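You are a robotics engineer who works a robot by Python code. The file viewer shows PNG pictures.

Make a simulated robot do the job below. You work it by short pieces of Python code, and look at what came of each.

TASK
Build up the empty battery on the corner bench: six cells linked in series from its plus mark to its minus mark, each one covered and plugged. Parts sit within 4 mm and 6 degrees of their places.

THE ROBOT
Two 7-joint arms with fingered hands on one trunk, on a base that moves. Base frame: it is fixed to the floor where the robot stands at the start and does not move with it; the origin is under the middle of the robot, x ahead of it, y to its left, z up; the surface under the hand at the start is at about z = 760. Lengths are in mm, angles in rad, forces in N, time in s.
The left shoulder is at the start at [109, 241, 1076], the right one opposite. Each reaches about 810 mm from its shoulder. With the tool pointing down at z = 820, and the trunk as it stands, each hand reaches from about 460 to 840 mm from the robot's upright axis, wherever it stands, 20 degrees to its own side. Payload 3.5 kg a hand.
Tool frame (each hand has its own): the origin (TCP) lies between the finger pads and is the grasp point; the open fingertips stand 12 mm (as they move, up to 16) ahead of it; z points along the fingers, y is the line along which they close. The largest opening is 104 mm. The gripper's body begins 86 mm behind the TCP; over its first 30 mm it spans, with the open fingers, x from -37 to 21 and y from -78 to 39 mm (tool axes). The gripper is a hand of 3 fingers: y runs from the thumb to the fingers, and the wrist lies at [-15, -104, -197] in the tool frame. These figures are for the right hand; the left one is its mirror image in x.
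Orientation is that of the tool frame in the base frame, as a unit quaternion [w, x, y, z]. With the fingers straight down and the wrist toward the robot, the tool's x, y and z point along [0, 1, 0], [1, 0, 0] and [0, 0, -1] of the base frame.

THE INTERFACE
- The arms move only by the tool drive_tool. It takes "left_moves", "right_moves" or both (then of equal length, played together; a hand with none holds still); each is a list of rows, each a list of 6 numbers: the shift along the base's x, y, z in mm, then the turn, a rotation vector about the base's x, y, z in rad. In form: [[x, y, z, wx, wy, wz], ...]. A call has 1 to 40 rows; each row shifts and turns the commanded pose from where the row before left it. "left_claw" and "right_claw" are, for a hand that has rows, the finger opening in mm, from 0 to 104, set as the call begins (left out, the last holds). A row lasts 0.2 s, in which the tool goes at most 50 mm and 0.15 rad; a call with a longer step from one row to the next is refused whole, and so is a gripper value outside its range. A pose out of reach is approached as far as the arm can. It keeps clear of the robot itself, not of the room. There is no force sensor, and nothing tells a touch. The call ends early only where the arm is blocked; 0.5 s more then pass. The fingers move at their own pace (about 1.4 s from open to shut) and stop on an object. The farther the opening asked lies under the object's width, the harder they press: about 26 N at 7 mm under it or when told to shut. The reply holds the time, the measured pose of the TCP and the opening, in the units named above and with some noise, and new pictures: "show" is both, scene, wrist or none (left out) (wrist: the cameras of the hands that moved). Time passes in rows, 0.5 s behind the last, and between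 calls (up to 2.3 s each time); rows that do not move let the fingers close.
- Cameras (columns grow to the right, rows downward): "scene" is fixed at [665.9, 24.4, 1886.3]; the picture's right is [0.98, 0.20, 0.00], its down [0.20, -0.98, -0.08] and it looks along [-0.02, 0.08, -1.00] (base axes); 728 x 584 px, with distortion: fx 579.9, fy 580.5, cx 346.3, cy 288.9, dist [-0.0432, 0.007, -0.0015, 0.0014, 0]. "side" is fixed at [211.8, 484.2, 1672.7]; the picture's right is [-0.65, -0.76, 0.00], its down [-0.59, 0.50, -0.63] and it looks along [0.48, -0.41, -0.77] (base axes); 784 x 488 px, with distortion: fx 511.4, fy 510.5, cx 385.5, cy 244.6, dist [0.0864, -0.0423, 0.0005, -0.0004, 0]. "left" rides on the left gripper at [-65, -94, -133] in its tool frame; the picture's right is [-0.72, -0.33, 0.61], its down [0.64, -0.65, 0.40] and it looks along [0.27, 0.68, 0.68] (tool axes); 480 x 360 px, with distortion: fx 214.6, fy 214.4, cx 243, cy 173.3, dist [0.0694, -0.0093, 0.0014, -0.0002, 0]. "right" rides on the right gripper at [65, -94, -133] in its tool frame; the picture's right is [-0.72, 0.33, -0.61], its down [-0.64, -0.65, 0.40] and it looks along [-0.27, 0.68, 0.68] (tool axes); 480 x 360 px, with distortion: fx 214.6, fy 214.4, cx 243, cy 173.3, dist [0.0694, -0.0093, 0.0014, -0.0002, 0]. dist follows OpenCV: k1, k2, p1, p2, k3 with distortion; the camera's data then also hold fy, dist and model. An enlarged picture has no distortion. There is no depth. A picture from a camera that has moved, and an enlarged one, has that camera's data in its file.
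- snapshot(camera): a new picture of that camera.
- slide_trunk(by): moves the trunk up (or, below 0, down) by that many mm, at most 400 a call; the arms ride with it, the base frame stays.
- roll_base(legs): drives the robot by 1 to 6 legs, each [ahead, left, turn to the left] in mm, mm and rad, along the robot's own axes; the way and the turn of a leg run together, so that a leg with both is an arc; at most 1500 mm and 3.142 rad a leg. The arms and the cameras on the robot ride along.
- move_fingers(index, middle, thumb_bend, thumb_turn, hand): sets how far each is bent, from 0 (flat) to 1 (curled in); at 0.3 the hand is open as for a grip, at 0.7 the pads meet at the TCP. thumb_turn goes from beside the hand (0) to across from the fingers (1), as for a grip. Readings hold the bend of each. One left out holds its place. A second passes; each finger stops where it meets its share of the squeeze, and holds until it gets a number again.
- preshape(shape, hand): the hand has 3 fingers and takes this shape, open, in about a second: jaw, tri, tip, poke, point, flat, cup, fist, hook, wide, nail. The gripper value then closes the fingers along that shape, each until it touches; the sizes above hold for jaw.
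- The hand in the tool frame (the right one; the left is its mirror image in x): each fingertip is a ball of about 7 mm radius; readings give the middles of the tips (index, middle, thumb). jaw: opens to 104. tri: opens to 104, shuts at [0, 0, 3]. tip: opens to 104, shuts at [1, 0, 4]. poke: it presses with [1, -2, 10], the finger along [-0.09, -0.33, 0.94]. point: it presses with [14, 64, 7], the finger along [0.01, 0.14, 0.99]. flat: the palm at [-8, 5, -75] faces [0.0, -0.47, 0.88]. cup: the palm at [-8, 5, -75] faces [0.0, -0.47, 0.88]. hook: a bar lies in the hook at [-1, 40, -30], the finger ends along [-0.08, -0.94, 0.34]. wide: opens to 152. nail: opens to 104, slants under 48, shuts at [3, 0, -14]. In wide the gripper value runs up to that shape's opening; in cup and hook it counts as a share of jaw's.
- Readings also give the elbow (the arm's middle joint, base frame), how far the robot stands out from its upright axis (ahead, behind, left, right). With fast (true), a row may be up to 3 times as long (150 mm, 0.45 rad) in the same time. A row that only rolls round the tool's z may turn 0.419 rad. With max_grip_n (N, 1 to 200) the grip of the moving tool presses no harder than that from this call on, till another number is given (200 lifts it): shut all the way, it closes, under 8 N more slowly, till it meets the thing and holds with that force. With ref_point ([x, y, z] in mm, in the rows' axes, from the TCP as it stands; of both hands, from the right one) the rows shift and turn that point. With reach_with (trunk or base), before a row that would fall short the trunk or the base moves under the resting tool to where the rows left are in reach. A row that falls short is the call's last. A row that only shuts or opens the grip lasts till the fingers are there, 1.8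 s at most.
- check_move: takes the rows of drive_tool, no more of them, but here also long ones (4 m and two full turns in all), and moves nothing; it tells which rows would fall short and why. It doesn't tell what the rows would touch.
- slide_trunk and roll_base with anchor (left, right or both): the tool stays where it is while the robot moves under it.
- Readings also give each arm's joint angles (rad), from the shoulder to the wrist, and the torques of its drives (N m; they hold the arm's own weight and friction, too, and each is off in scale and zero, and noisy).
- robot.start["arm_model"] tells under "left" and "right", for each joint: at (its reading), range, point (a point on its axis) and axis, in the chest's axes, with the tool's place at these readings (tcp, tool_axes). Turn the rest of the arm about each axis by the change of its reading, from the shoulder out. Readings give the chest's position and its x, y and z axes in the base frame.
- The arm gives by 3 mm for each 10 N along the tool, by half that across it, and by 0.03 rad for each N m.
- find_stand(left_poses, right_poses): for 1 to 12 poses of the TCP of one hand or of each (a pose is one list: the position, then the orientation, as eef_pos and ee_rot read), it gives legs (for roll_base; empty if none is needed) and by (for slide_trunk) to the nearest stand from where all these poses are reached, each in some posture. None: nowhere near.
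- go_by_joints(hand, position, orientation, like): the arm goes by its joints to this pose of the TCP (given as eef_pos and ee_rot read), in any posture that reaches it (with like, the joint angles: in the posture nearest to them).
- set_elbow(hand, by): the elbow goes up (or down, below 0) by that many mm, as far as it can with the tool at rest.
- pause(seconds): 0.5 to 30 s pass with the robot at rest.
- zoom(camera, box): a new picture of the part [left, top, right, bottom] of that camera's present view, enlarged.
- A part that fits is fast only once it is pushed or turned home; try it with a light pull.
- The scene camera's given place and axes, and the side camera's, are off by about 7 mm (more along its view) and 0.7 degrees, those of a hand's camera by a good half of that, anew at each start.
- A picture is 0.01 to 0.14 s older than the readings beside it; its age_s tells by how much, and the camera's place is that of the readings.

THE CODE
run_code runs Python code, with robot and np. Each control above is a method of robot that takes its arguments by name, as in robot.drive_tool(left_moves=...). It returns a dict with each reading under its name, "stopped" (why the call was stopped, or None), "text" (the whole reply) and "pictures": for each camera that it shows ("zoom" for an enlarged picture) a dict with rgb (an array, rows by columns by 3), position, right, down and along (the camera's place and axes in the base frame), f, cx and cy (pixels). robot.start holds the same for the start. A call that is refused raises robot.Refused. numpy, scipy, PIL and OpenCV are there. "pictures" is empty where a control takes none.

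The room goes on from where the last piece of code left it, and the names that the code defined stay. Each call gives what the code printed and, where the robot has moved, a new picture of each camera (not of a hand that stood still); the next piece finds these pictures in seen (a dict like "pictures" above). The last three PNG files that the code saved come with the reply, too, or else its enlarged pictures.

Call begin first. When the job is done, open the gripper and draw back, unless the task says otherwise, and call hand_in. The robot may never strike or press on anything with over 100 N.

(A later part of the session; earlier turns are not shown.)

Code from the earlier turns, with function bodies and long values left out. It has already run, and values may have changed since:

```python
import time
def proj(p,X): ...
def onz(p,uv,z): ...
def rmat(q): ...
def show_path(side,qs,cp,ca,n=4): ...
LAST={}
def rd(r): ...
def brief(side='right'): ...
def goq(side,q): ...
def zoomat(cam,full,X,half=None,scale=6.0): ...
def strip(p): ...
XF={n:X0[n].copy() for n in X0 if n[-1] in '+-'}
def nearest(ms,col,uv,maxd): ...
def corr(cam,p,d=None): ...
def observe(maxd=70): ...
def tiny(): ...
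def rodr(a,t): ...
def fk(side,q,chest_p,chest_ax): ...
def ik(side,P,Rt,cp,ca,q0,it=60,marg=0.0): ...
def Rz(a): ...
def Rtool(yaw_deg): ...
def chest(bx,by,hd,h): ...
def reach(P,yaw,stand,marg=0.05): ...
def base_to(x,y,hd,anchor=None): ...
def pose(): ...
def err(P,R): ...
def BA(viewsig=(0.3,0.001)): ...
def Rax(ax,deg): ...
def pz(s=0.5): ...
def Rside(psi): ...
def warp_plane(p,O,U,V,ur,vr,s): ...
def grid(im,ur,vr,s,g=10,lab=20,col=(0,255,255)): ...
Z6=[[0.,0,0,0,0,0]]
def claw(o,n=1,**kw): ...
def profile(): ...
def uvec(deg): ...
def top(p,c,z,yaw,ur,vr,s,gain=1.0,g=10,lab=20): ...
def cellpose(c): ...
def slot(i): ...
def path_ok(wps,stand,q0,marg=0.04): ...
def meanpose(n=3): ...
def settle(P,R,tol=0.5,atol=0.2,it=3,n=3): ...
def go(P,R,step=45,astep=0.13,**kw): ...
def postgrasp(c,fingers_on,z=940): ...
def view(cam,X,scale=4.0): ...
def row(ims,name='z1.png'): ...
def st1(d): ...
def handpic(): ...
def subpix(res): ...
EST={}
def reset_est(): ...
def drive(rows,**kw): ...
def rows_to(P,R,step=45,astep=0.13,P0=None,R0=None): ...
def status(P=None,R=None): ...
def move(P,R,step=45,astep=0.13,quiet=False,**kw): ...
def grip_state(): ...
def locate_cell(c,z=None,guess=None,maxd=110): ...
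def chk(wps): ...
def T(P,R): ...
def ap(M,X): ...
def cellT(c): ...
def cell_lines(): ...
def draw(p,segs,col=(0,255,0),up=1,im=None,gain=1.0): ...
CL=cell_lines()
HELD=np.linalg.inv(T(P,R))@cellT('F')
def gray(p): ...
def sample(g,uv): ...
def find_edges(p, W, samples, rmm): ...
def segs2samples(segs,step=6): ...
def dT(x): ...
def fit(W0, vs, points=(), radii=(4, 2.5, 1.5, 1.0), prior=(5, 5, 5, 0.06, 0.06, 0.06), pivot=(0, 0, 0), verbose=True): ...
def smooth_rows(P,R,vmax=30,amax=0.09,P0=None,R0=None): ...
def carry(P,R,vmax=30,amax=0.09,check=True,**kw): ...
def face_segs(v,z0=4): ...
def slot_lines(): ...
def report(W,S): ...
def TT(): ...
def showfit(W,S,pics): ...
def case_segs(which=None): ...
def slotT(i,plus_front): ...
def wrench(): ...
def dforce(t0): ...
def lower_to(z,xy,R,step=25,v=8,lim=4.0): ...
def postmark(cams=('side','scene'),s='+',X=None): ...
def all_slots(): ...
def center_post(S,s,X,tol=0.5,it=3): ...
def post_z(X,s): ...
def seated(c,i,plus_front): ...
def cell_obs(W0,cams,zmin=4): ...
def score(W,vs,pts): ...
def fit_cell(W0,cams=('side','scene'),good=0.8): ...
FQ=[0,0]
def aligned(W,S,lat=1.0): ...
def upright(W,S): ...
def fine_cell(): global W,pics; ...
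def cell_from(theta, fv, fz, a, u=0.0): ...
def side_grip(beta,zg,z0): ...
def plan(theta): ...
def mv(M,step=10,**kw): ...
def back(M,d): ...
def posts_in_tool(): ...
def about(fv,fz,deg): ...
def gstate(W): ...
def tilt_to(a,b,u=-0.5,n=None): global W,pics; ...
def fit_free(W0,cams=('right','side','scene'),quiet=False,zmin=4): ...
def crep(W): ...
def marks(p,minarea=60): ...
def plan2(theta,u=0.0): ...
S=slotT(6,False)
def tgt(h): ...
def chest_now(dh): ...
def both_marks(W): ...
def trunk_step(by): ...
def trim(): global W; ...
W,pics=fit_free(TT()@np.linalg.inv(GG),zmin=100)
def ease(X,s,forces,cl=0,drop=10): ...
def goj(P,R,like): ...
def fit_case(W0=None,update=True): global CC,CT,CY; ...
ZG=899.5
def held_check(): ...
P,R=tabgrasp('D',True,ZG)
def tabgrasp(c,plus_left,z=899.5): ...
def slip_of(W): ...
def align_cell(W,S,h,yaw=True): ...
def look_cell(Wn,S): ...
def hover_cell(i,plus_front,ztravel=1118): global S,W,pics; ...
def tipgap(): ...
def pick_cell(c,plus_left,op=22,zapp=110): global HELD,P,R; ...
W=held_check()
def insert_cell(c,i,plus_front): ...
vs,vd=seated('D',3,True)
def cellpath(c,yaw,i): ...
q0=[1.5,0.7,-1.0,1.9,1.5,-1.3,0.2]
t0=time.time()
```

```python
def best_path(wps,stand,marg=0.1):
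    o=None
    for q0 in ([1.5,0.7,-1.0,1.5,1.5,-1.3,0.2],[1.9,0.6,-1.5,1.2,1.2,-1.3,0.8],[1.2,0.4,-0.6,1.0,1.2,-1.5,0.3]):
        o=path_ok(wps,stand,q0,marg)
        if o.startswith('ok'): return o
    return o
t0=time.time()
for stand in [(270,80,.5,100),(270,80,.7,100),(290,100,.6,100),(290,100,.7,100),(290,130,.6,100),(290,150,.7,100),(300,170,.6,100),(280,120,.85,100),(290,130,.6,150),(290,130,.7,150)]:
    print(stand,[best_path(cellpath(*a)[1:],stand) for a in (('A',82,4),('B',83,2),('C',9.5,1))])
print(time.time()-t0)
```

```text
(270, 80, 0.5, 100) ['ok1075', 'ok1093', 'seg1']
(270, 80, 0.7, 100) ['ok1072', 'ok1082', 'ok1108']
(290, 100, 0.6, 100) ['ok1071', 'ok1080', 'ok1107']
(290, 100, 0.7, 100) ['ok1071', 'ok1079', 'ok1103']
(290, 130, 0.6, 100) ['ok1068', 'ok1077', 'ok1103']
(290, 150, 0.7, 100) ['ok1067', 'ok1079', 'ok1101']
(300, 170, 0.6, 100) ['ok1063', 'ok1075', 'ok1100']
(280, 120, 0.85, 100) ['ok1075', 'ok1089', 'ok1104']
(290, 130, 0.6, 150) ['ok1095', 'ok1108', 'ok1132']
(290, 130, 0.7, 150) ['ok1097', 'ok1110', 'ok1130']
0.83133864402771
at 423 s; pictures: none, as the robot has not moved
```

```python
locate_cell('A'); locate_cell('B'); locate_cell('C')
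carry([690,70,1080],Rtool(65),vmax=45)
base_to(285,95,0.65); reset_est(); brief()
P,R=tabgrasp('A',False)
chk([(P+[0,0,110],R),(P,R),(np.r_[P[:2],1118],R),(np.r_[slot(4)[:2],1118],Rtool(85)),(np.r_[slot(4)[:2],937],Rtool(85))])
# check that the readings still agree with the cameras after rolling
def handcheck(names):
    full=robot.snapshot(camera='right')['pictures']['right']; fc=corr('right',full)
    for n in names:
        uv=proj(fc,XF[n])[0]
        if not(15<uv[0]<465 and 15<uv[1]<345): continue
        z=corr('right',zoomat('right',fc,XF[n],scale=5)); m=nearest(marks(z,300),n[-1],proj(z,XF[n])[0],60)
        if m is not None: print(n,(onz(z,m[1],XF[n][2])[0]-XF[n]).round(1),end='  ')
    print()
carry(P+[0,-30,110],R,vmax=45); handcheck(['A-','A+','B-','B+'])
tiny()
```

```text
A [645.78 368.52 948.  ] -7.8691638713025345 span 86.05
B [838.44 381.29 948.  ] -6.856833712696254 span 86.18
C [956.19 342.48 948.  ] 99.51536271373931 span 86.22
est [ 688.8   69.7 1081.2] err [ 1.2  0.3 -1.2] [-0.27  0.22  0.12] raw [688.2, 69.6, 1081.7] open 20.2 elbz 1239.9
base [282.8, 97.5, 0.65] [525.0, 240.0, 342.0, 536.0]
t 426.1 right pos [750.5, 257.7, 1080.1] rot [0.0, 0.073, 0.997, 0.002] open 20.2 q [2.073, 0.965, -1.644, 2.065, 1.625, -1.056, 0.377] elb [771.7, -125.1, 1240.7] base [282.8, 97.5, 0.65] chest [324.7, 129.5, 1180.4]
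11 every row is in reach
est [ 646.3  339.9 1010.2] err [-1.7 -1.2 -0.7] [-0.09  0.15 -0.21] raw [647.0, 340.4, 1010.5] open 20.2 elbz 1228.1
A- [0.1 0.  0. ]  B- [-0.  -1.4  0. ]  B+ [ 0.3 -0.   0. ]
at 428 s; pictures: scene, right, left, side, tiny.png
```

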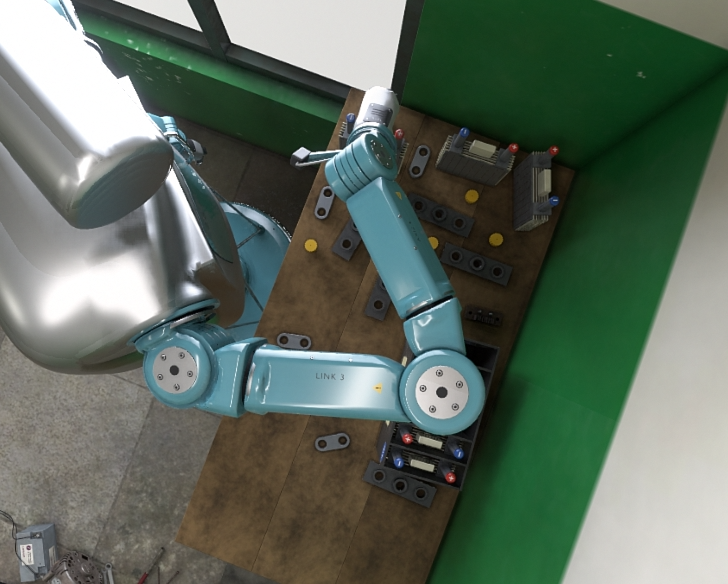

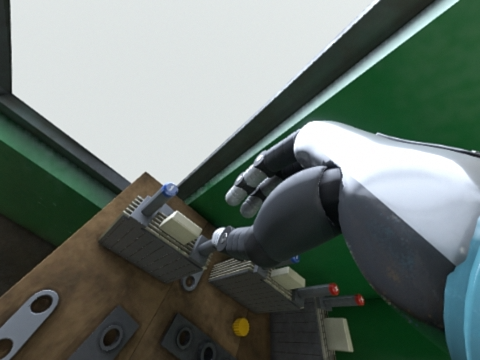

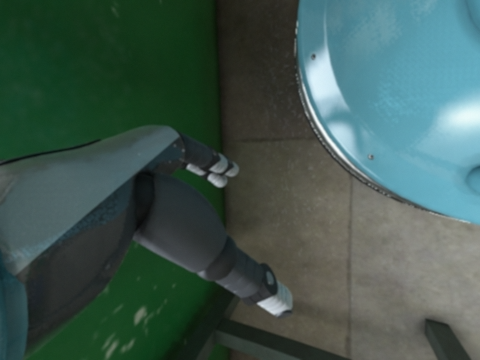

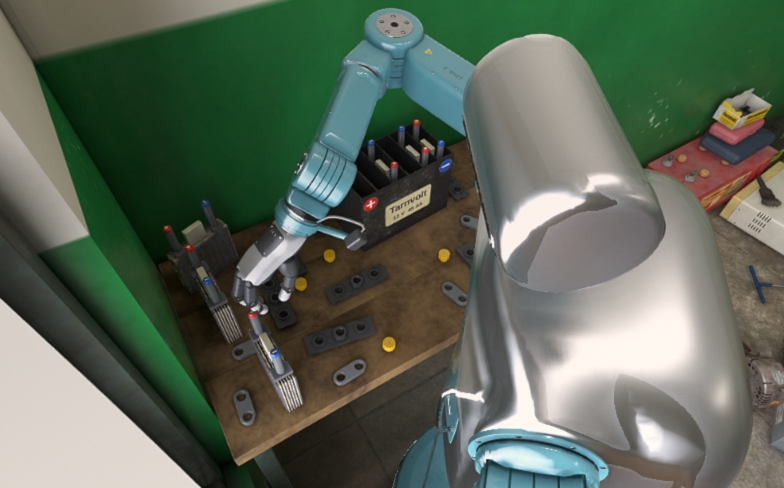

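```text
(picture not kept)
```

```python
pick_cell('A',False); W=held_check()
if slip_of(W)<4:
    ok=hover_cell(4,False); print(ok,LAST['right_joint angles']); showfit(W,S,pics)
```

```text
est [ 644.   369.6 1010.1] err [ 0.7 -0.1 -0.5] [-0.01  0.03  0.09] raw [643.3, 369.7, 1010.6] open 20.2 elbz 1228.5
est [642.  368.8 899.8] err [ 2.7  0.7 -0.2] [ 0.2  -0.05 -0.18] raw [642.0, 368.8, 899.8] open 20.2 elbz 1157.8
Traceback (most recent call last):
  File "code72", line 2, in <module>
    pick_cell('A',False); W=held_check()
    ~~~~~~~~~^^^^^^^^^^^
  File "code67", line 10, in pick_cell
    if np.abs(P-EST['P']).max()>1.5: raise RuntimeError('off')
                                     ^^^^^^^^^^^^^^^^^^^^^^^^^
RuntimeError: off
at 433 s; pictures: scene, right, side
```

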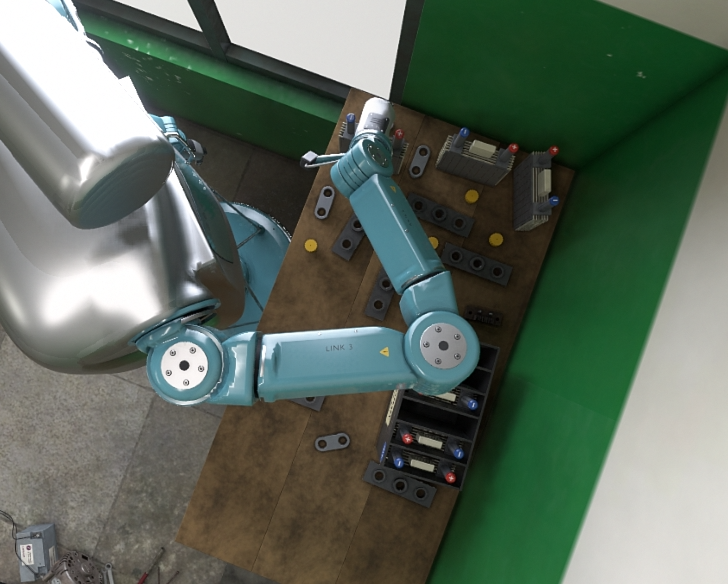

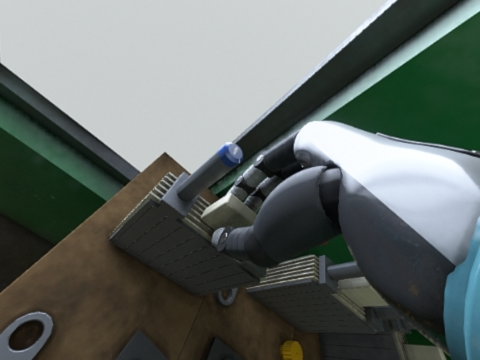

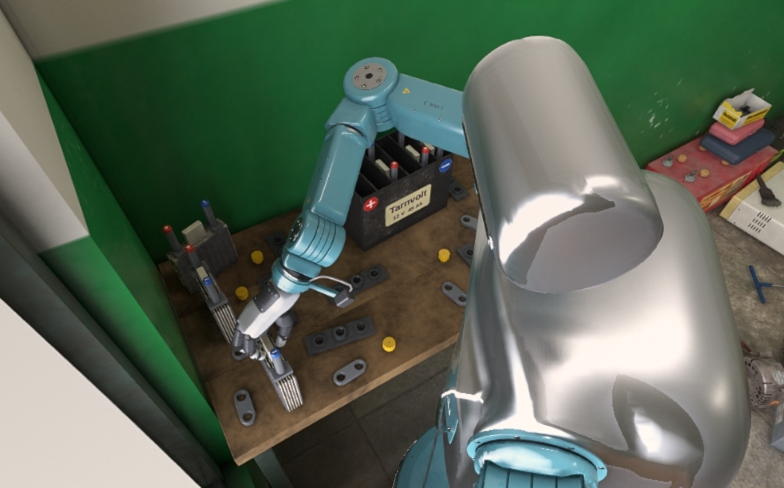

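```python
def center_on_cell(c):
    global HELD
    for j in range(3):
        W,ph=fit_cell(cellT(c),cams=('right',)); H=np.linalg.inv(TT())@W; g=ap(H,[0,0,135]); print('tab in tool',g.round(1),'vs scene',(W[:3,3]-cellT(c)[:3,3]).round(1))
        e=np.array([g[0]+1.2,g[1]+0.8,0])
        if FQ[0]<0.7: raise RuntimeError('poor fit')
        if np.abs(e).max()<1.0: break
        d=EST['R']@e; d[2]=0; drive([[float(x) for x in np.r_[d/2,0,0,0]]]*2)
    HELD=H
def close_lift():
    drive(Z6*3,right_claw=0,max_grip_n=6); pz(); drive(Z6*3,right_claw=0,max_grip_n=200); pz(); print('tipgap',tipgap())
    if not 18<tipgap()<26: raise RuntimeError('grip')
    t0=wrench()[0]; drive([[0,0,3.,0,0,0]]*6); pz(1); reset_est(); print('load',dforce(t0).round(1)); status(); grip_state()
    if tipgap()<17: raise RuntimeError('lost')
def pick_cell(c,plus_left,op=22,zapp=110):
    global HELD,P,R
    P,R=tabgrasp(c,plus_left,ZG); P=P+R@np.array([0,0.8,0])
    carry(P+[0,0,zapp],R,vmax=45,amax=0.12,right_claw=op,max_grip_n=200); move(P+[0,0,50],R,step=20,quiet=True); move(P+[0,0,25],R,step=10,quiet=True)
    if np.abs(P+[0,0,25]-EST['P']).max()>1.0: move(P+[0,0,24],R,quiet=True)
    move(P+[0,0,10],R,step=5,quiet=True); move(P,R,step=5)
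    if np.abs(P-EST['P']).max()>4: raise RuntimeError('off')
    center_on_cell(c); close_lift()
center_on_cell('A'); close_lift(); W=held_check()
if slip_of(W)<4:
    ok=hover_cell(4,False); print(ok,LAST['right_joint angles']); showfit(W,S,pics)
```

```text
fit ('right',) score 1.00 pt 0.0 n 0 tab in tool [-5.  -0.4  4.9] vs scene [ 1.  -0.5 -1.2]
  fit ('right',) score 1.00 pt 0.0 n 0 tab in tool [ 1.4 -1.7  5. ] vs scene [-0.7 -0.8 -1.1]
  fit ('right',) score 1.00 pt 0.0 n 0 tab in tool [-0.5 -0.1  4. ] vs scene [-0.7  0.5  0. ]
tipgap 20.4
load [-4.   1.7 10. ]
est [646.9 369.6 918.4] raw [646.9, 369.6, 918.4] open 4.3 elbz 1170.0
open 4.3 [0.67, 0.69, 0.68, 1.0] [[4.0, 10.6, 3.6], [-11.5, 8.4, 2.6], [0.8, -11.7, 2.3]] tq [13.09, 0.86, 9.96, 0.64, -1.1, 1.64, 0.11]
  fit ('right',) score 1.00 pt 0.0 n 0 slip 3.8 tilt [-0.21 -0.61]
est [ 645.2  368.9 1117.4] err [1.7 0.7 0.6] [-0.09 -0.07 -0.08] raw [644.5, 368.6, 1117.2] open 4.2 elbz 1281.0
est [ 837.3  -92.3 1117.5] err [0.1 0.1 0.5] [ 0.11 -0.03  0.34] raw [837.3, -92.3, 1117.3] open 4.2 elbz 1161.4
est [ 836.8  -92.6 1083.2] err [0.6 0.4 0.2] [ 0.08 -0.08 -0.04] raw [836.2, -92.9, 1083.0] open 4.2 elbz 1153.5
  fit ('right',) score 1.00 pt 0.2 n 1   fit ('side', 'scene') score 0.95 pt 1.4 n 2 cell in slot frame: bottom [-1.25 -1.74  8.08] top [  3.41  -2.74 195.02] rot [ 0.28  1.43 -1.84]
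      hand-cam foot [ 0.4 -3.4  7.4] slip 6.2
Traceback (most recent call last):
  File "code73", line 26, in <module>
    ok=hover_cell(4,False); print(ok,LAST['right_joint angles']); showfit(W,S,pics)
  File "code66", line 21, in hover_cell
    W,pics=look_cell(TT()@HELD,S)
           ~~~~~~~~~^^^^^^^^^^^^^
  File "code66", line 14, in look_cell
    if slip_of(Wh)>6: raise RuntimeError('slipping')
                      ^^^^^^^^^^^^^^^^^^^^^^^^^^^^^^
RuntimeError: slipping
at 452 s; pictures: scene, right, side, 1406_zoom.png, 1408_zoom.png, 1410_zoom.png
```

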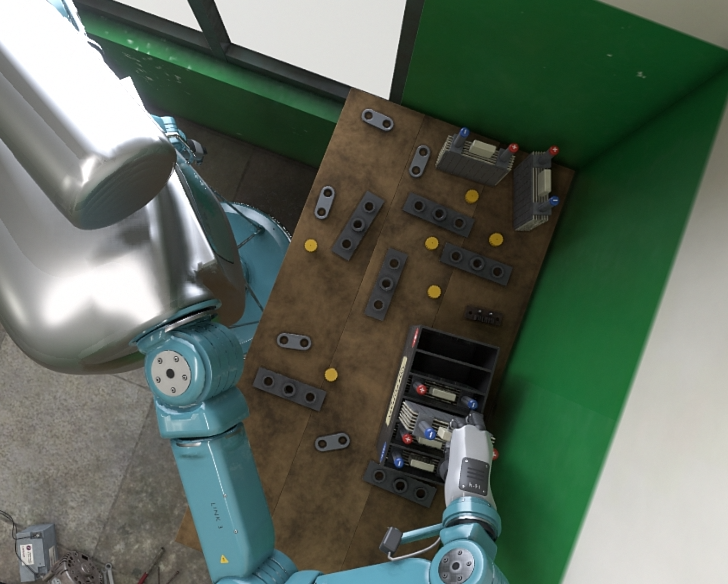

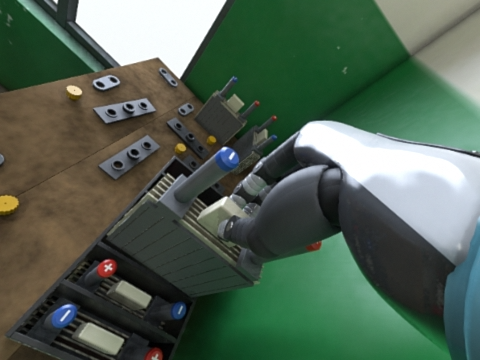

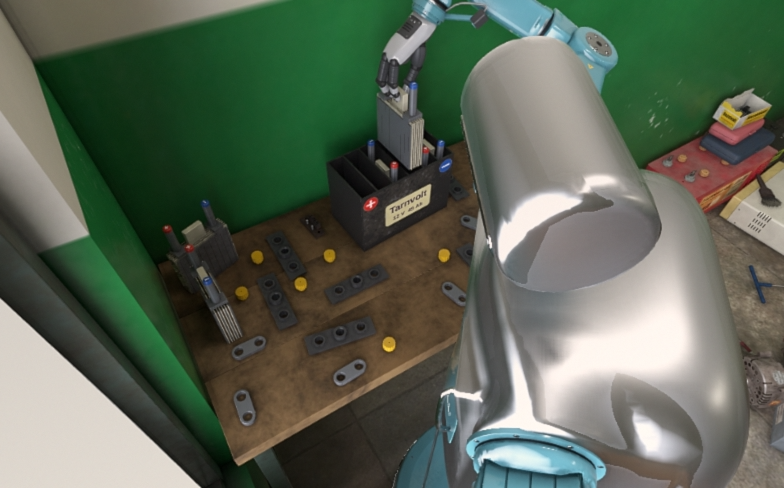

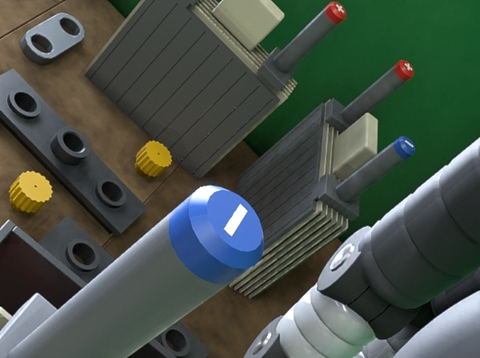

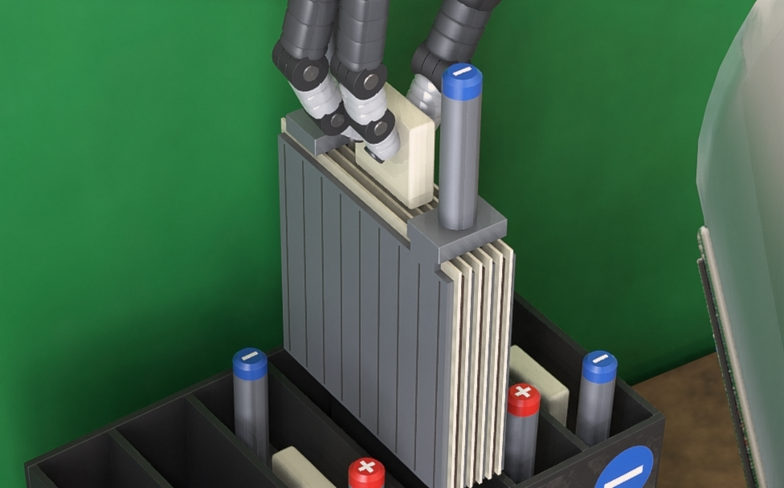

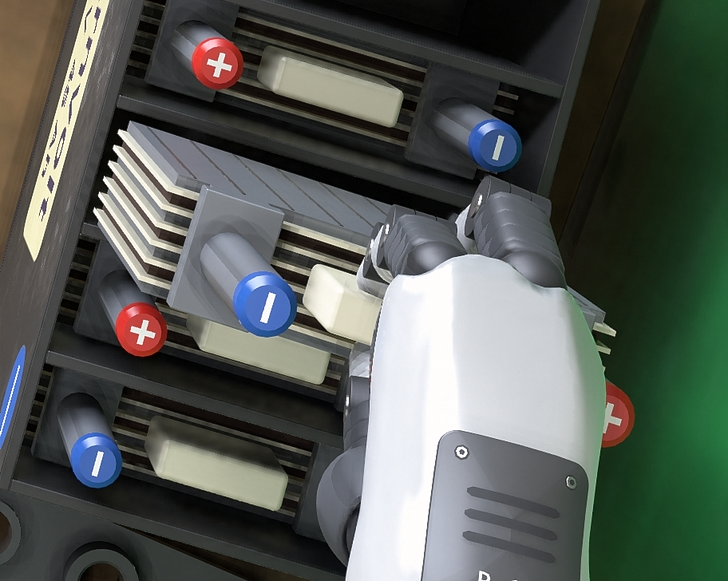

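```python
SLIPMAX=11
def look_cell(Wn,S):
    Wh,_=fit_cell(Wn,cams=('right',)); q0=list(FQ); W,pics=fit_cell(Wh); report(W,S); print('      hand-cam foot',(np.linalg.inv(S)@Wh)[:3,3].round(1),'slip %.1f'%slip_of(Wh))
    if q0[0]<0.8 or FQ[0]<0.6 or np.abs(W[:3,3]-Wh[:3,3]).max()>3: raise RuntimeError('poor fit')
    return W,pics
W,pics=look_cell(T([0,0,-5.5],np.eye(3))@TT()@HELD,S)
for j in range(3):
    W,pics=align_cell(W,S,3.5)
    if aligned(W,S,1.4): break
if aligned(W,S,1.6):
    t0=wrench()[0]; z0=EST['P'][2]
    for j in range(3):
        drive([[0,0,-2,0,0,0]]*2); f=dforce(t0); print(f.round(1))
        if f[2]<-4.5: break
    Wh,_=fit_cell(T([0,0,EST['P'][2]-z0],np.eye(3))@W,cams=('right',)); report(Wh,S); print('slip',slip_of(Wh))
grip_state(); showfit(W,S,pics)
```

```text
fit ('right',) score 1.00 pt 0.3 n 1   fit ('side', 'scene') score 0.94 pt 1.4 n 2 cell in slot frame: bottom [-1.24 -1.74  8.08] top [  3.42  -2.75 195.02] rot [ 0.29  1.43 -1.84]
      hand-cam foot [ 0.4 -3.4  7.2] slip 6.4
  fit ('right',) score 1.00 pt 0.3 n 1   fit ('side', 'scene') score 0.98 pt 1.4 n 2 cell in slot frame: bottom [0.07 0.79 3.57] top [  4.84  -0.73 190.5 ] rot [0.47 1.46 0.49]
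      hand-cam foot [-0.9  0.6  4.1] slip 4.9
[-0.5  0.1 -0.1]
[-1.7 -0.5  0.5]
[-1.4 -0.1  0.3]
  fit ('right',) score 0.90 pt 0.0 n 1 cell in slot frame: bottom [ 1.14  0.77 -8.23] top [  4.98   0.14 178.73] rot [0.2  1.17 1.12]
slip 5.31957026073124
open 4.2 [0.68, 0.67, 0.68, 1.0] [[2.4, 10.1, 4.7], [-12.4, 11.5, 4.2], [-1.5, -10.7, 2.8]] tq [4.35, -3.86, 8.44, -0.29, 1.71, 1.55, 0.09]
at 456 s; pictures: scene, right, side, z1.png
```

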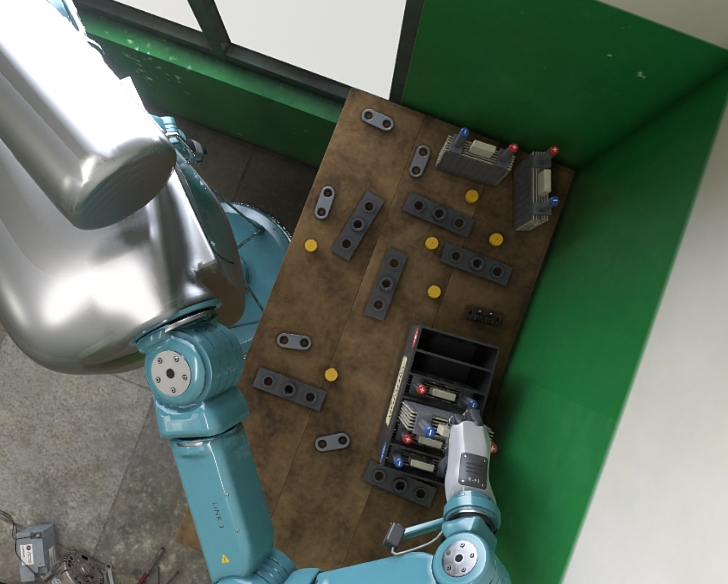

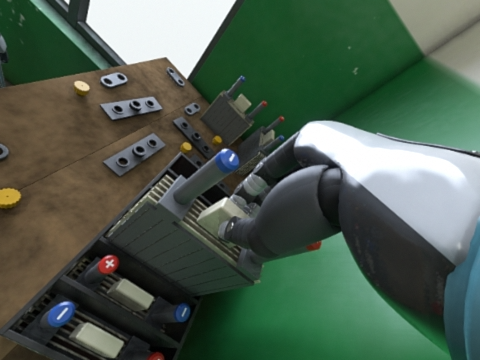

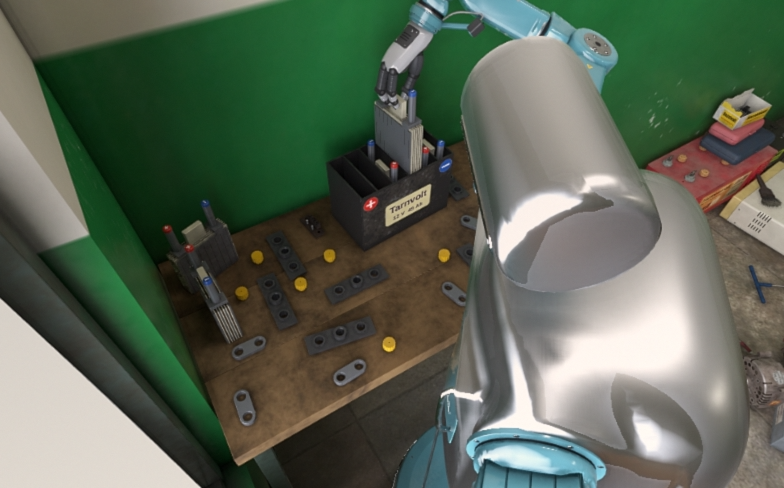

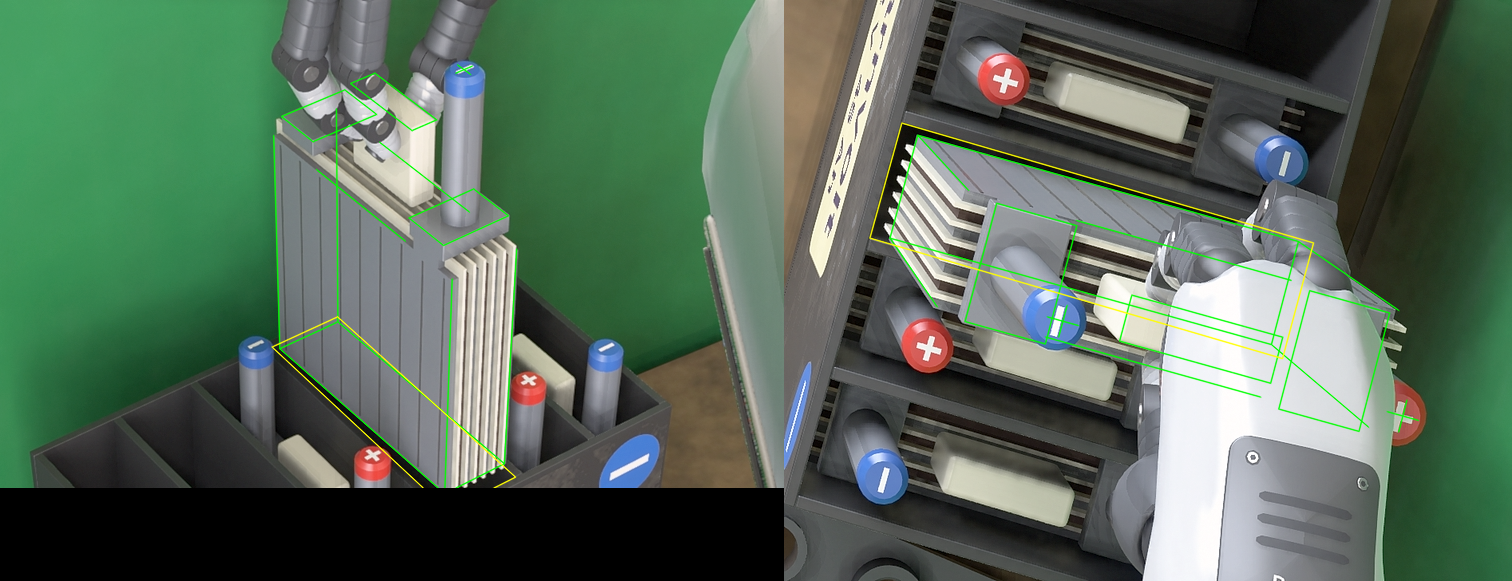

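```python
def center_post(S,s,X,tol=0.5,it=3,off=(0,0)):
    u=43 if s=='+' else -43
    for i in range(it):
        X,e=postmark(s=s,X=X); d=ap(np.linalg.inv(S),X)-[u+off[0],off[1],0]; print('post',d.round(2),np.round(e,2))
        if np.abs(d[:2]).max()<tol or np.abs(d[:2]).max()>6: break
        dd=-S[:3,:3]@np.r_[d[:2],0]*0.85; drive([[float(x) for x in np.r_[dd/2,0,0,0]]]*2); X=X+dd
    return X
def finish_cell(Wc,plus_front):
    H=np.linalg.inv(TT())@Wc; s='+' if plus_front else '-'; u=43 if plus_front else -43
    D=np.linalg.inv(S)@Wc; off=D[:2,2]*125*np.array([1,0.6]); off[1]+=D[1,0]*u
    xy=EST['P'][:2]-(S[:3,:3]@np.r_[ap(D,[0,0,60])[:2],0])[:2]; RI=EST['R'].copy()
    if not lower_to(990,xy,RI,step=40,v=9,lim=6): raise RuntimeError('resist')
    X=center_post(S,s,ap(TT()@H,[u,0,187]),tol=0.9,it=2,off=off); xy=EST['P'][:2].copy(); z1=EST['P'][2]
    if not lower_to(943,xy,RI,step=50,v=8,lim=6): raise RuntimeError('resist')
    X=center_post(S,s,X-[0,0,z1-EST['P'][2]],tol=0.7,it=2,off=off); z1=EST['P'][2]
    drive([[0,0,(938.5-z1)/3,0,0,0]]*3); X=X-[0,0,z1-EST['P'][2]]; status()
    ease(X,s,[22,19,17,16,15]+list(np.arange(14.5,3,-0.4)))
    reset_est(); move(EST['P']+[0,0,15],RI,step=8,quiet=True); move(EST['P']+[0,0,90],RI,quiet=True,right_claw=22,max_grip_n=200)
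finish_cell(T([0,0,EST['P'][2]-z0],np.eye(3))@W,False)
carry([800,250,1070],Rtool(75),vmax=45); print(LAST['right_joint angles'],LAST['right_elbow'])
vs,vd=seated('A',4,False); row([vs,vd])
```

```text
z [ 836.1  -90.7 1026.7] dF [-0.   1.6 -0.8]
z [836.2 -90.6 990.1] dF [-3.7 -3.2  2.7]
post [ -3.87  -0.5  101.48] [0.23 0.23]
post [  0.21  -0.02 102.22] [0.45 0.45]
z [839.9 -91.1 942.9] dF [-1.1 -0.2  1.8]
post [ 1.28  0.18 53.25] [0.1 0.1]
post [-2.21 -0.1  52.61] [0.21 0.21]
est [840.2 -90.6 938.2] raw [839.2, -90.6, 937.7] open 4.7 elbz 1139.8
22.0:972.6 19.0:973.5 17.0:973.5 16.0:973.1 15.0:955.2 
est [ 801.2  250.8 1071.7] err [-1.2 -0.8 -1.7] [ 0.06 -0.17 -0.12] raw [801.8, 251.2, 1072.5] open 20.3 elbz 1236.5
[2.042, 0.991, -1.663, 1.953, 1.597, -1.056, 0.347] [771.4, -131.2, 1236.5]
not seen +
A slot 4 ['- [-42.65  -1.58] z 956.6']
at 476 s; pictures: scene, right, side, z1.png
```

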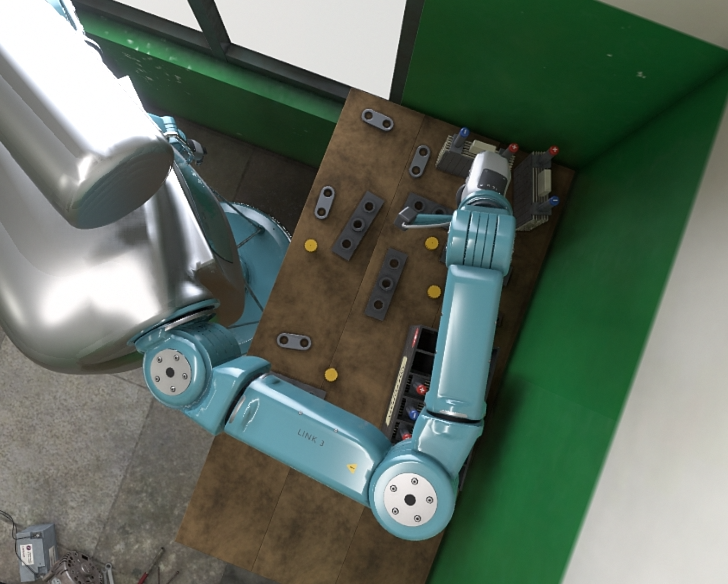

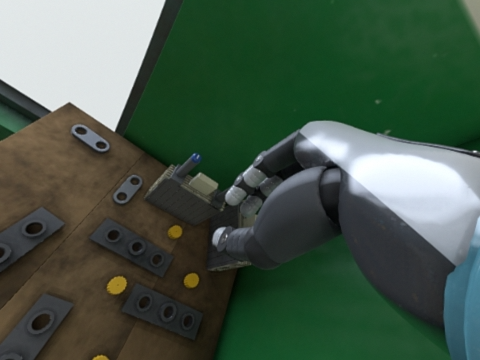

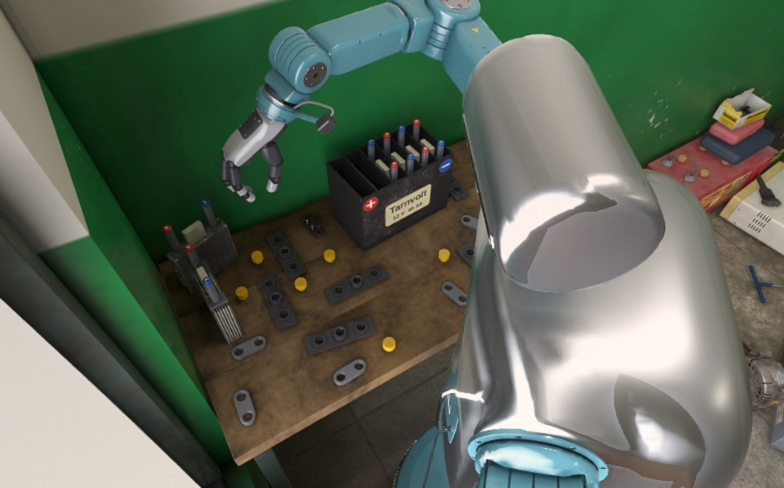

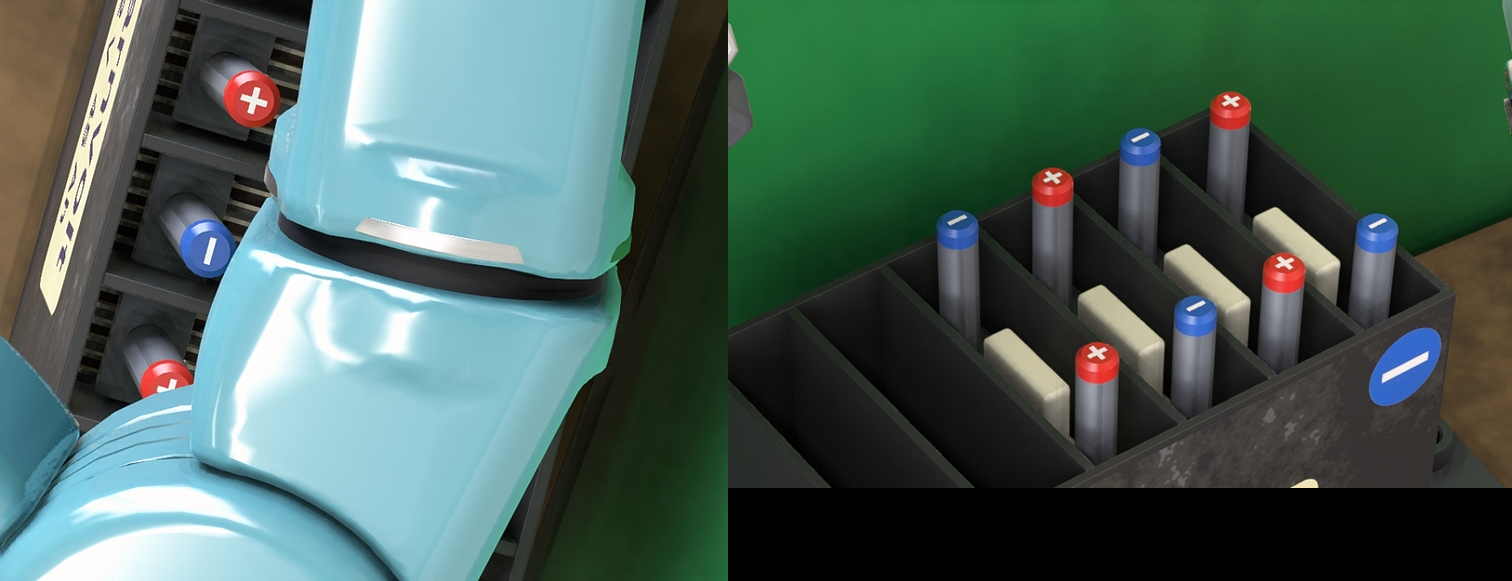

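```python
ZG=895.5
def hover_cell(i,plus_front,ztravel=1116):
    global S,W,pics
    S=slotT(i,plus_front); G=S@T([0,0,17],np.eye(3))@np.linalg.inv(HELD)
    if EST['P'][2]<ztravel-5: carry(np.r_[EST['P'][:2],ztravel],EST['R'],vmax=20)
    carry(np.r_[G[:2,3],ztravel],G[:3,:3],vmax=22,amax=0.07); carry(G[:3,3],G[:3,:3],vmax=7); pz(0.6)
    W,pics=look_cell(TT()@HELD,S)
    for j in range(3):
        W,pics=align_cell(W,S,4)
        if aligned(W,S,1.3): return True
    return False
def enter_cell():
    t0=wrench()[0]; z0=EST['P'][2]
    for j in range(3):
        drive([[0,0,-2,0,0,0]]*2); f=dforce(t0)
        if f[2]<-4.5: drive([[0,0,2,0,0,0]]*3); raise RuntimeError('foot caught %s'%f)
    print('entered',f.round(1)); return T([0,0,EST['P'][2]-z0],np.eye(3))@W
def center_on_cell(c):
    global HELD
    for j in range(3):
        W,ph=fit_cell(cellT(c),cams=('right',)); H=np.linalg.inv(TT())@W; g=ap(H,[0,0,131]); print('tab in tool',g.round(1),'vs scene',(W[:3,3]-cellT(c)[:3,3]).round(1))
        e=np.array([g[0]+1.2,g[1]+0.8,0])
        if FQ[0]<0.7: raise RuntimeError('poor fit')
        if np.abs(e).max()<1.3 or j==2: break
        d=EST['R']@e*0.7; d[2]=0; drive([[float(x) for x in np.r_[d/2,0,0,0]]]*2)
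    HELD=H
P,R=tabgrasp('B',False,ZG)
chk([(P+[0,0,110],R),(P,R),(np.r_[P[:2],1116],R),(np.r_[slot(2)[:2],1116],Rtool(85)),(np.r_[slot(2)[:2],937],Rtool(85))])
pick_cell('B',False); W=held_check()
if slip_of(W)<6:
    ok=hover_cell(2,False); print(ok,LAST['right_joint angles']); showfit(W,S,pics)
    if ok: Wc=enter_cell()
```

```text
10 every row is in reach
est [ 837.9  382.  1004.6] err [-0.6  0.2  0.9] [-0.09 -0.01  0.26] raw [838.2, 381.9, 1004.2] open 20.3 elbz 1199.6
est [837.3 382.3 895.6] err [ 0.  -0.  -0.1] [-0.01 -0.   -0.08] raw [837.3, 382.3, 895.7] open 20.3 elbz 1154.2
  fit ('right',) score 0.92 pt 0.0 n 1 tab in tool [-2.2 -1.5  2.5] vs scene [ 1.4 -0.1  1. ]
tipgap 20.2
load [-2.3  1.3 10.6]
est [838.6 383.  913.6] raw [838.6, 383.0, 913.6] open 5.4 elbz 1160.4
open 5.4 [0.68, 0.68, 0.67, 1.0] [[3.9, 9.0, 4.3], [-12.0, 10.4, 4.5], [-0.9, -10.1, 2.7]] tq [16.77, 1.11, 10.39, -0.54, 0.24, 2.69, 0.05]
  fit ('right',) score 1.00 pt 0.4 n 1 slip 4.0 tilt [-0.56 -0.03]
est [ 837.7  383.6 1114.6] err [ 0.9 -0.6  1.4] [-0.   -0.08 -0.  ] raw [837.3, 383.8, 1114.1] open 4.6 elbz 1247.5
est [ 842.8  -11.4 1116.2] err [ 0.3  0.5 -0.2] [0.08 0.31 0.24] raw [842.7, -11.6, 1116.3] open 3.9 elbz 1177.8
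est [ 842.7  -11.5 1080.9] err [0.4 0.6 0.1] [-0.01 -0.11 -0.01] raw [842.4, -12.1, 1080.8] open 3.0 elbz 1173.7
  fit ('right',) score 0.96 pt 0.4 n 1   fit ('side', 'scene') score 0.99 pt 1.4 n 2 cell in slot frame: bottom [-6.32 -3.45  5.13] top [  2.36  -0.46 191.91] rot [-0.86  2.68  2.5 ]
      hand-cam foot [-5.9 -3.4  5.3] slip 11.7
  fit ('right',) score 0.27 pt 0.0 n 0   fit ('side', 'scene') score 0.26 pt 0.0 n 0 cell in slot frame: bottom [-18.53 -17.2   66.44] top [-19.63 -17.02 253.44] rot [-0.06 -0.33  3.57]
      hand-cam foot [-20.3 -22.1  67.8] slip -52.8
Traceback (most recent call last):
  File "code76", line 32, in <module>
    ok=hover_cell(2,False); print(ok,LAST['right_joint angles']); showfit(W,S,pics)
  File "code76", line 10, in hover_cell
    W,pics=align_cell(W,S,4)
           ~~~~~~~~~~^^^^^^^
  File "code66", line 10, in align_cell
    return look_cell(Wn,S)
  File "code74", line 5, in look_cell
    if q0[0]<0.8 or FQ[0]<0.6 or np.abs(W[:3,3]-Wh[:3,3]).max()>3: raise RuntimeError('poor fit')
                                                                   ^^^^^^^^^^^^^^^^^^^^^^^^^^^^^^
RuntimeError: poor fit
at 503 s; pictures: scene, right, side, 1528_zoom.png, 1530_zoom.png, 1532_zoom.png
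```

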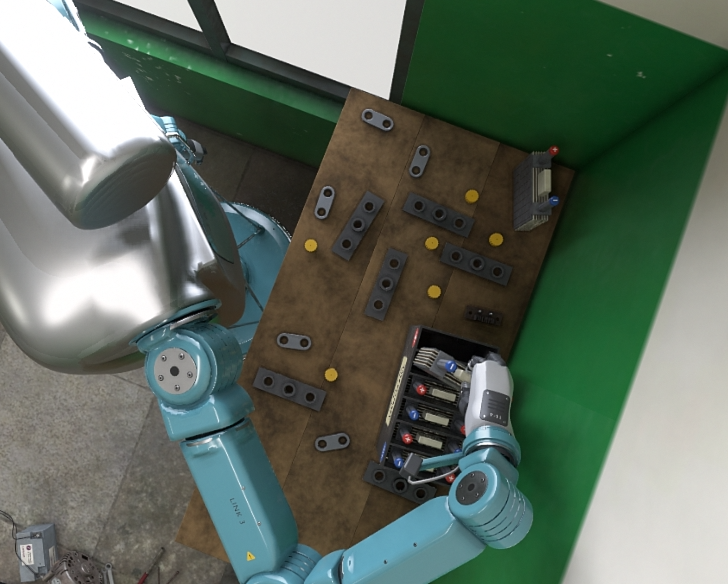

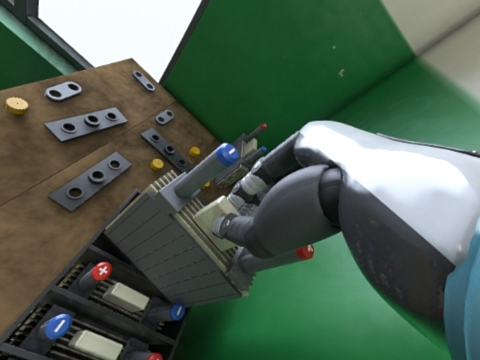

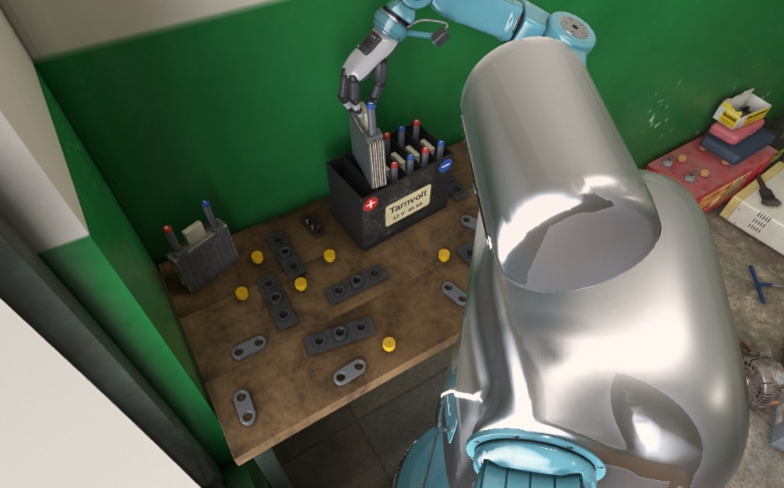

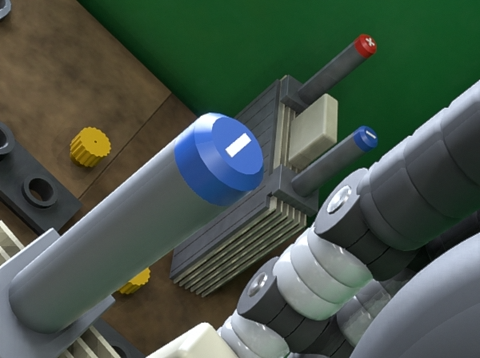

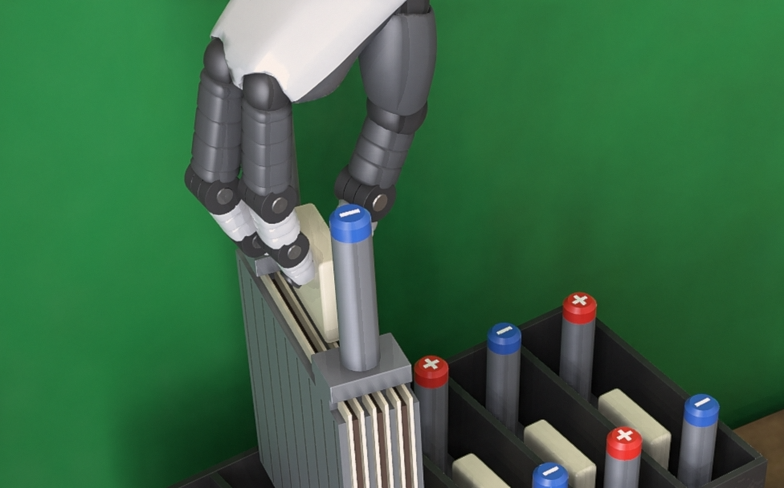

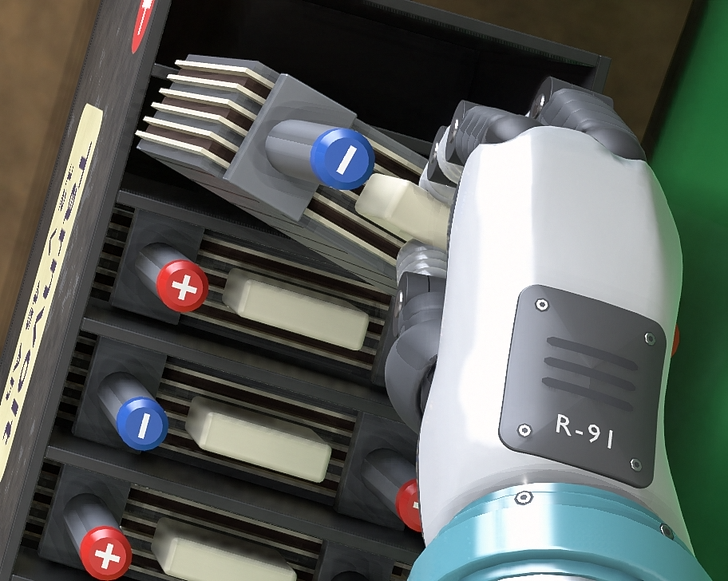

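```python
grip_state(); status(); print(LAST['right_joint angles'])
X=slot(2)+[0,0,95]
pd=view('side',X,4.6); ps=view('scene',X,5); pr=view('right',EST['P']-[0,0,50],1.5); pr['position']=pr['position']+EST['P']-pose()[0]
row([pr,pd,ps])
for p in (pr,pd,ps): print([(m[0],m[1].round(1),int(m[2]),int(m[3])) for m in marks(p,300)])
```

```text
open 4.3 [0.67, 0.7, 0.67, 1.0] [[4.8, 10.2, 3.9], [-9.9, 8.0, 2.4], [4.2, -10.7, 3.1]] tq [5.88, -2.83, 8.74, -2.13, 1.27, 2.07, 0.15]
est [ 849.7   -8.5 1080.1] raw [849.9, -8.6, 1080.4] open 4.3 elbz 1175.9
[1.969, 1.731, -1.463, 1.915, 2.047, -1.316, -0.581]
[('+', array([396.8, 208.3]), 384, 14), ('+', array([ 87.8, 237.4]), 661, 68), ('-', array([278.6,  58.7]), 923, 43), ('-', array([200.2, 298.7]), 455, 26), ('-', array([ 30.3, 313.7]), 1045, 64)]
[('+', array([622.8, 187. ]), 757, 55), ('+', array([486. , 245.5]), 823, 56), ('+', array([664. , 311.3]), 894, 62), ('+', array([520.4, 380.1]), 953, 72), ('-', array([411.2, 106.9]), 1224, 51), ('-', array([553.4, 214.8]), 803, 36), ('-', array([735.1, 281. ]), 865, 40), ('-', array([595.7, 344.3]), 920, 39), ('-', array([756.2, 391.2]), 2270, 209)]
[('+', array([130.1,  92.6]), 1045, 94), ('+', array([163.4, 353.2]), 1862, 187), ('+', array([374.3, 551.4]), 840, 24), ('-', array([311. , 237.3]), 2690, 163), ('-', array([126.7, 479.4]), 1896, 111)]
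at 503 s; pictures: z1.png
```

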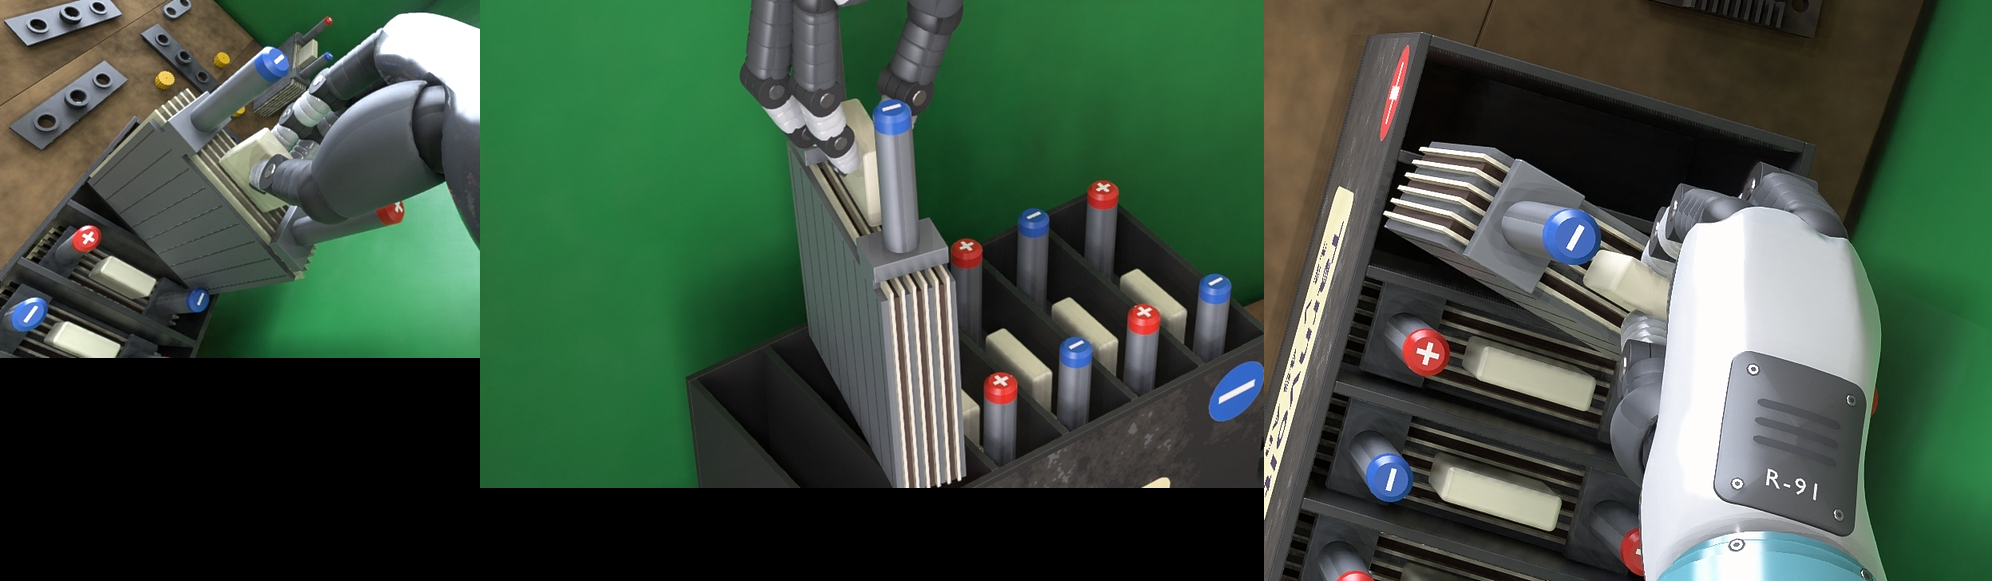

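```python
mp=[(pr,[-43,0,187],(278.6,58.7)),(pd,[-43,0,187],(411.2,106.9)),(ps,[-43,0,187],(311,237.3)),(pr,[43,0,187],(397,208)),(pr,[-60.3,-16,0],(91,179)),(pr,[60.3,-16,0],(181,292)),(ps,[-60.3,16,0],(1432-1264,143))]
mp=[(a,b,np.array(c,float),1) for a,b,c in mp]
W=fit(S@T([0,0,3],Rz(-0.2)),[],mp,pivot=(0,0,140),radii=(30,5),prior=(30,30,30,.3,.3,.3)); report(W,S)
W=fit(W,[(pr,segs2samples(face_segs(-16),8)),(pd,segs2samples(face_segs(16),7))],mp[:3],pivot=(0,0,140),radii=(2,1)); report(W,S)
D=np.linalg.inv(S)@W
print('foot corners',ap(D,[[-62,-16,0],[-62,16,0],[62,-16,0],[62,16,0]]).round(1))
f=ap(np.linalg.inv(W)@TT(),np.array(LAST['right_fingertips'])); print('tips in cell frame',f.round(1))
row([draw(p,ap(S,slot_lines()),(255,255,0),im=draw(p,ap(W,CL))) for p in (pr,pd,ps)])
```

```text
pt [-0.1 -0.2]  pt [1.7 0.2]  pt [ 1.2 -0. ]  pt [-0.  -0.6]  pt [-3.5  0.6]  pt [16.8  5.6]  pt [ 0.2 -1.1]
cell in slot frame: bottom [-1.57 -3.74  2.41] top [  4.84   0.54 189.25] rot [ -1.56   1.78 -14.79]
  n 135 inl 102 g:0.0 bot:-1.0
  n 156 inl 156 g:0.1 bot:-0.2
  pt [-0.6  1.6]  pt [-1.5  4. ]  pt [ 3.7 -3.5]
cell in slot frame: bottom [-0.93 -3.05  0.68] top [  5.72   2.14 187.49] rot [ -1.83   1.83 -14.04]
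foot corners [[-64.9  -3.5   3. ]
 [-57.2  27.5   1.8]
 [ 55.3 -33.6  -0.5]
 [ 63.1  -2.6  -1.6]]
tips in cell frame [[ -7.8  12.3 146.2]
 [  7.   13.1 148. ]
 [ -2.9  -8.  145. ]]
at 503 s; pictures: z1.png
```

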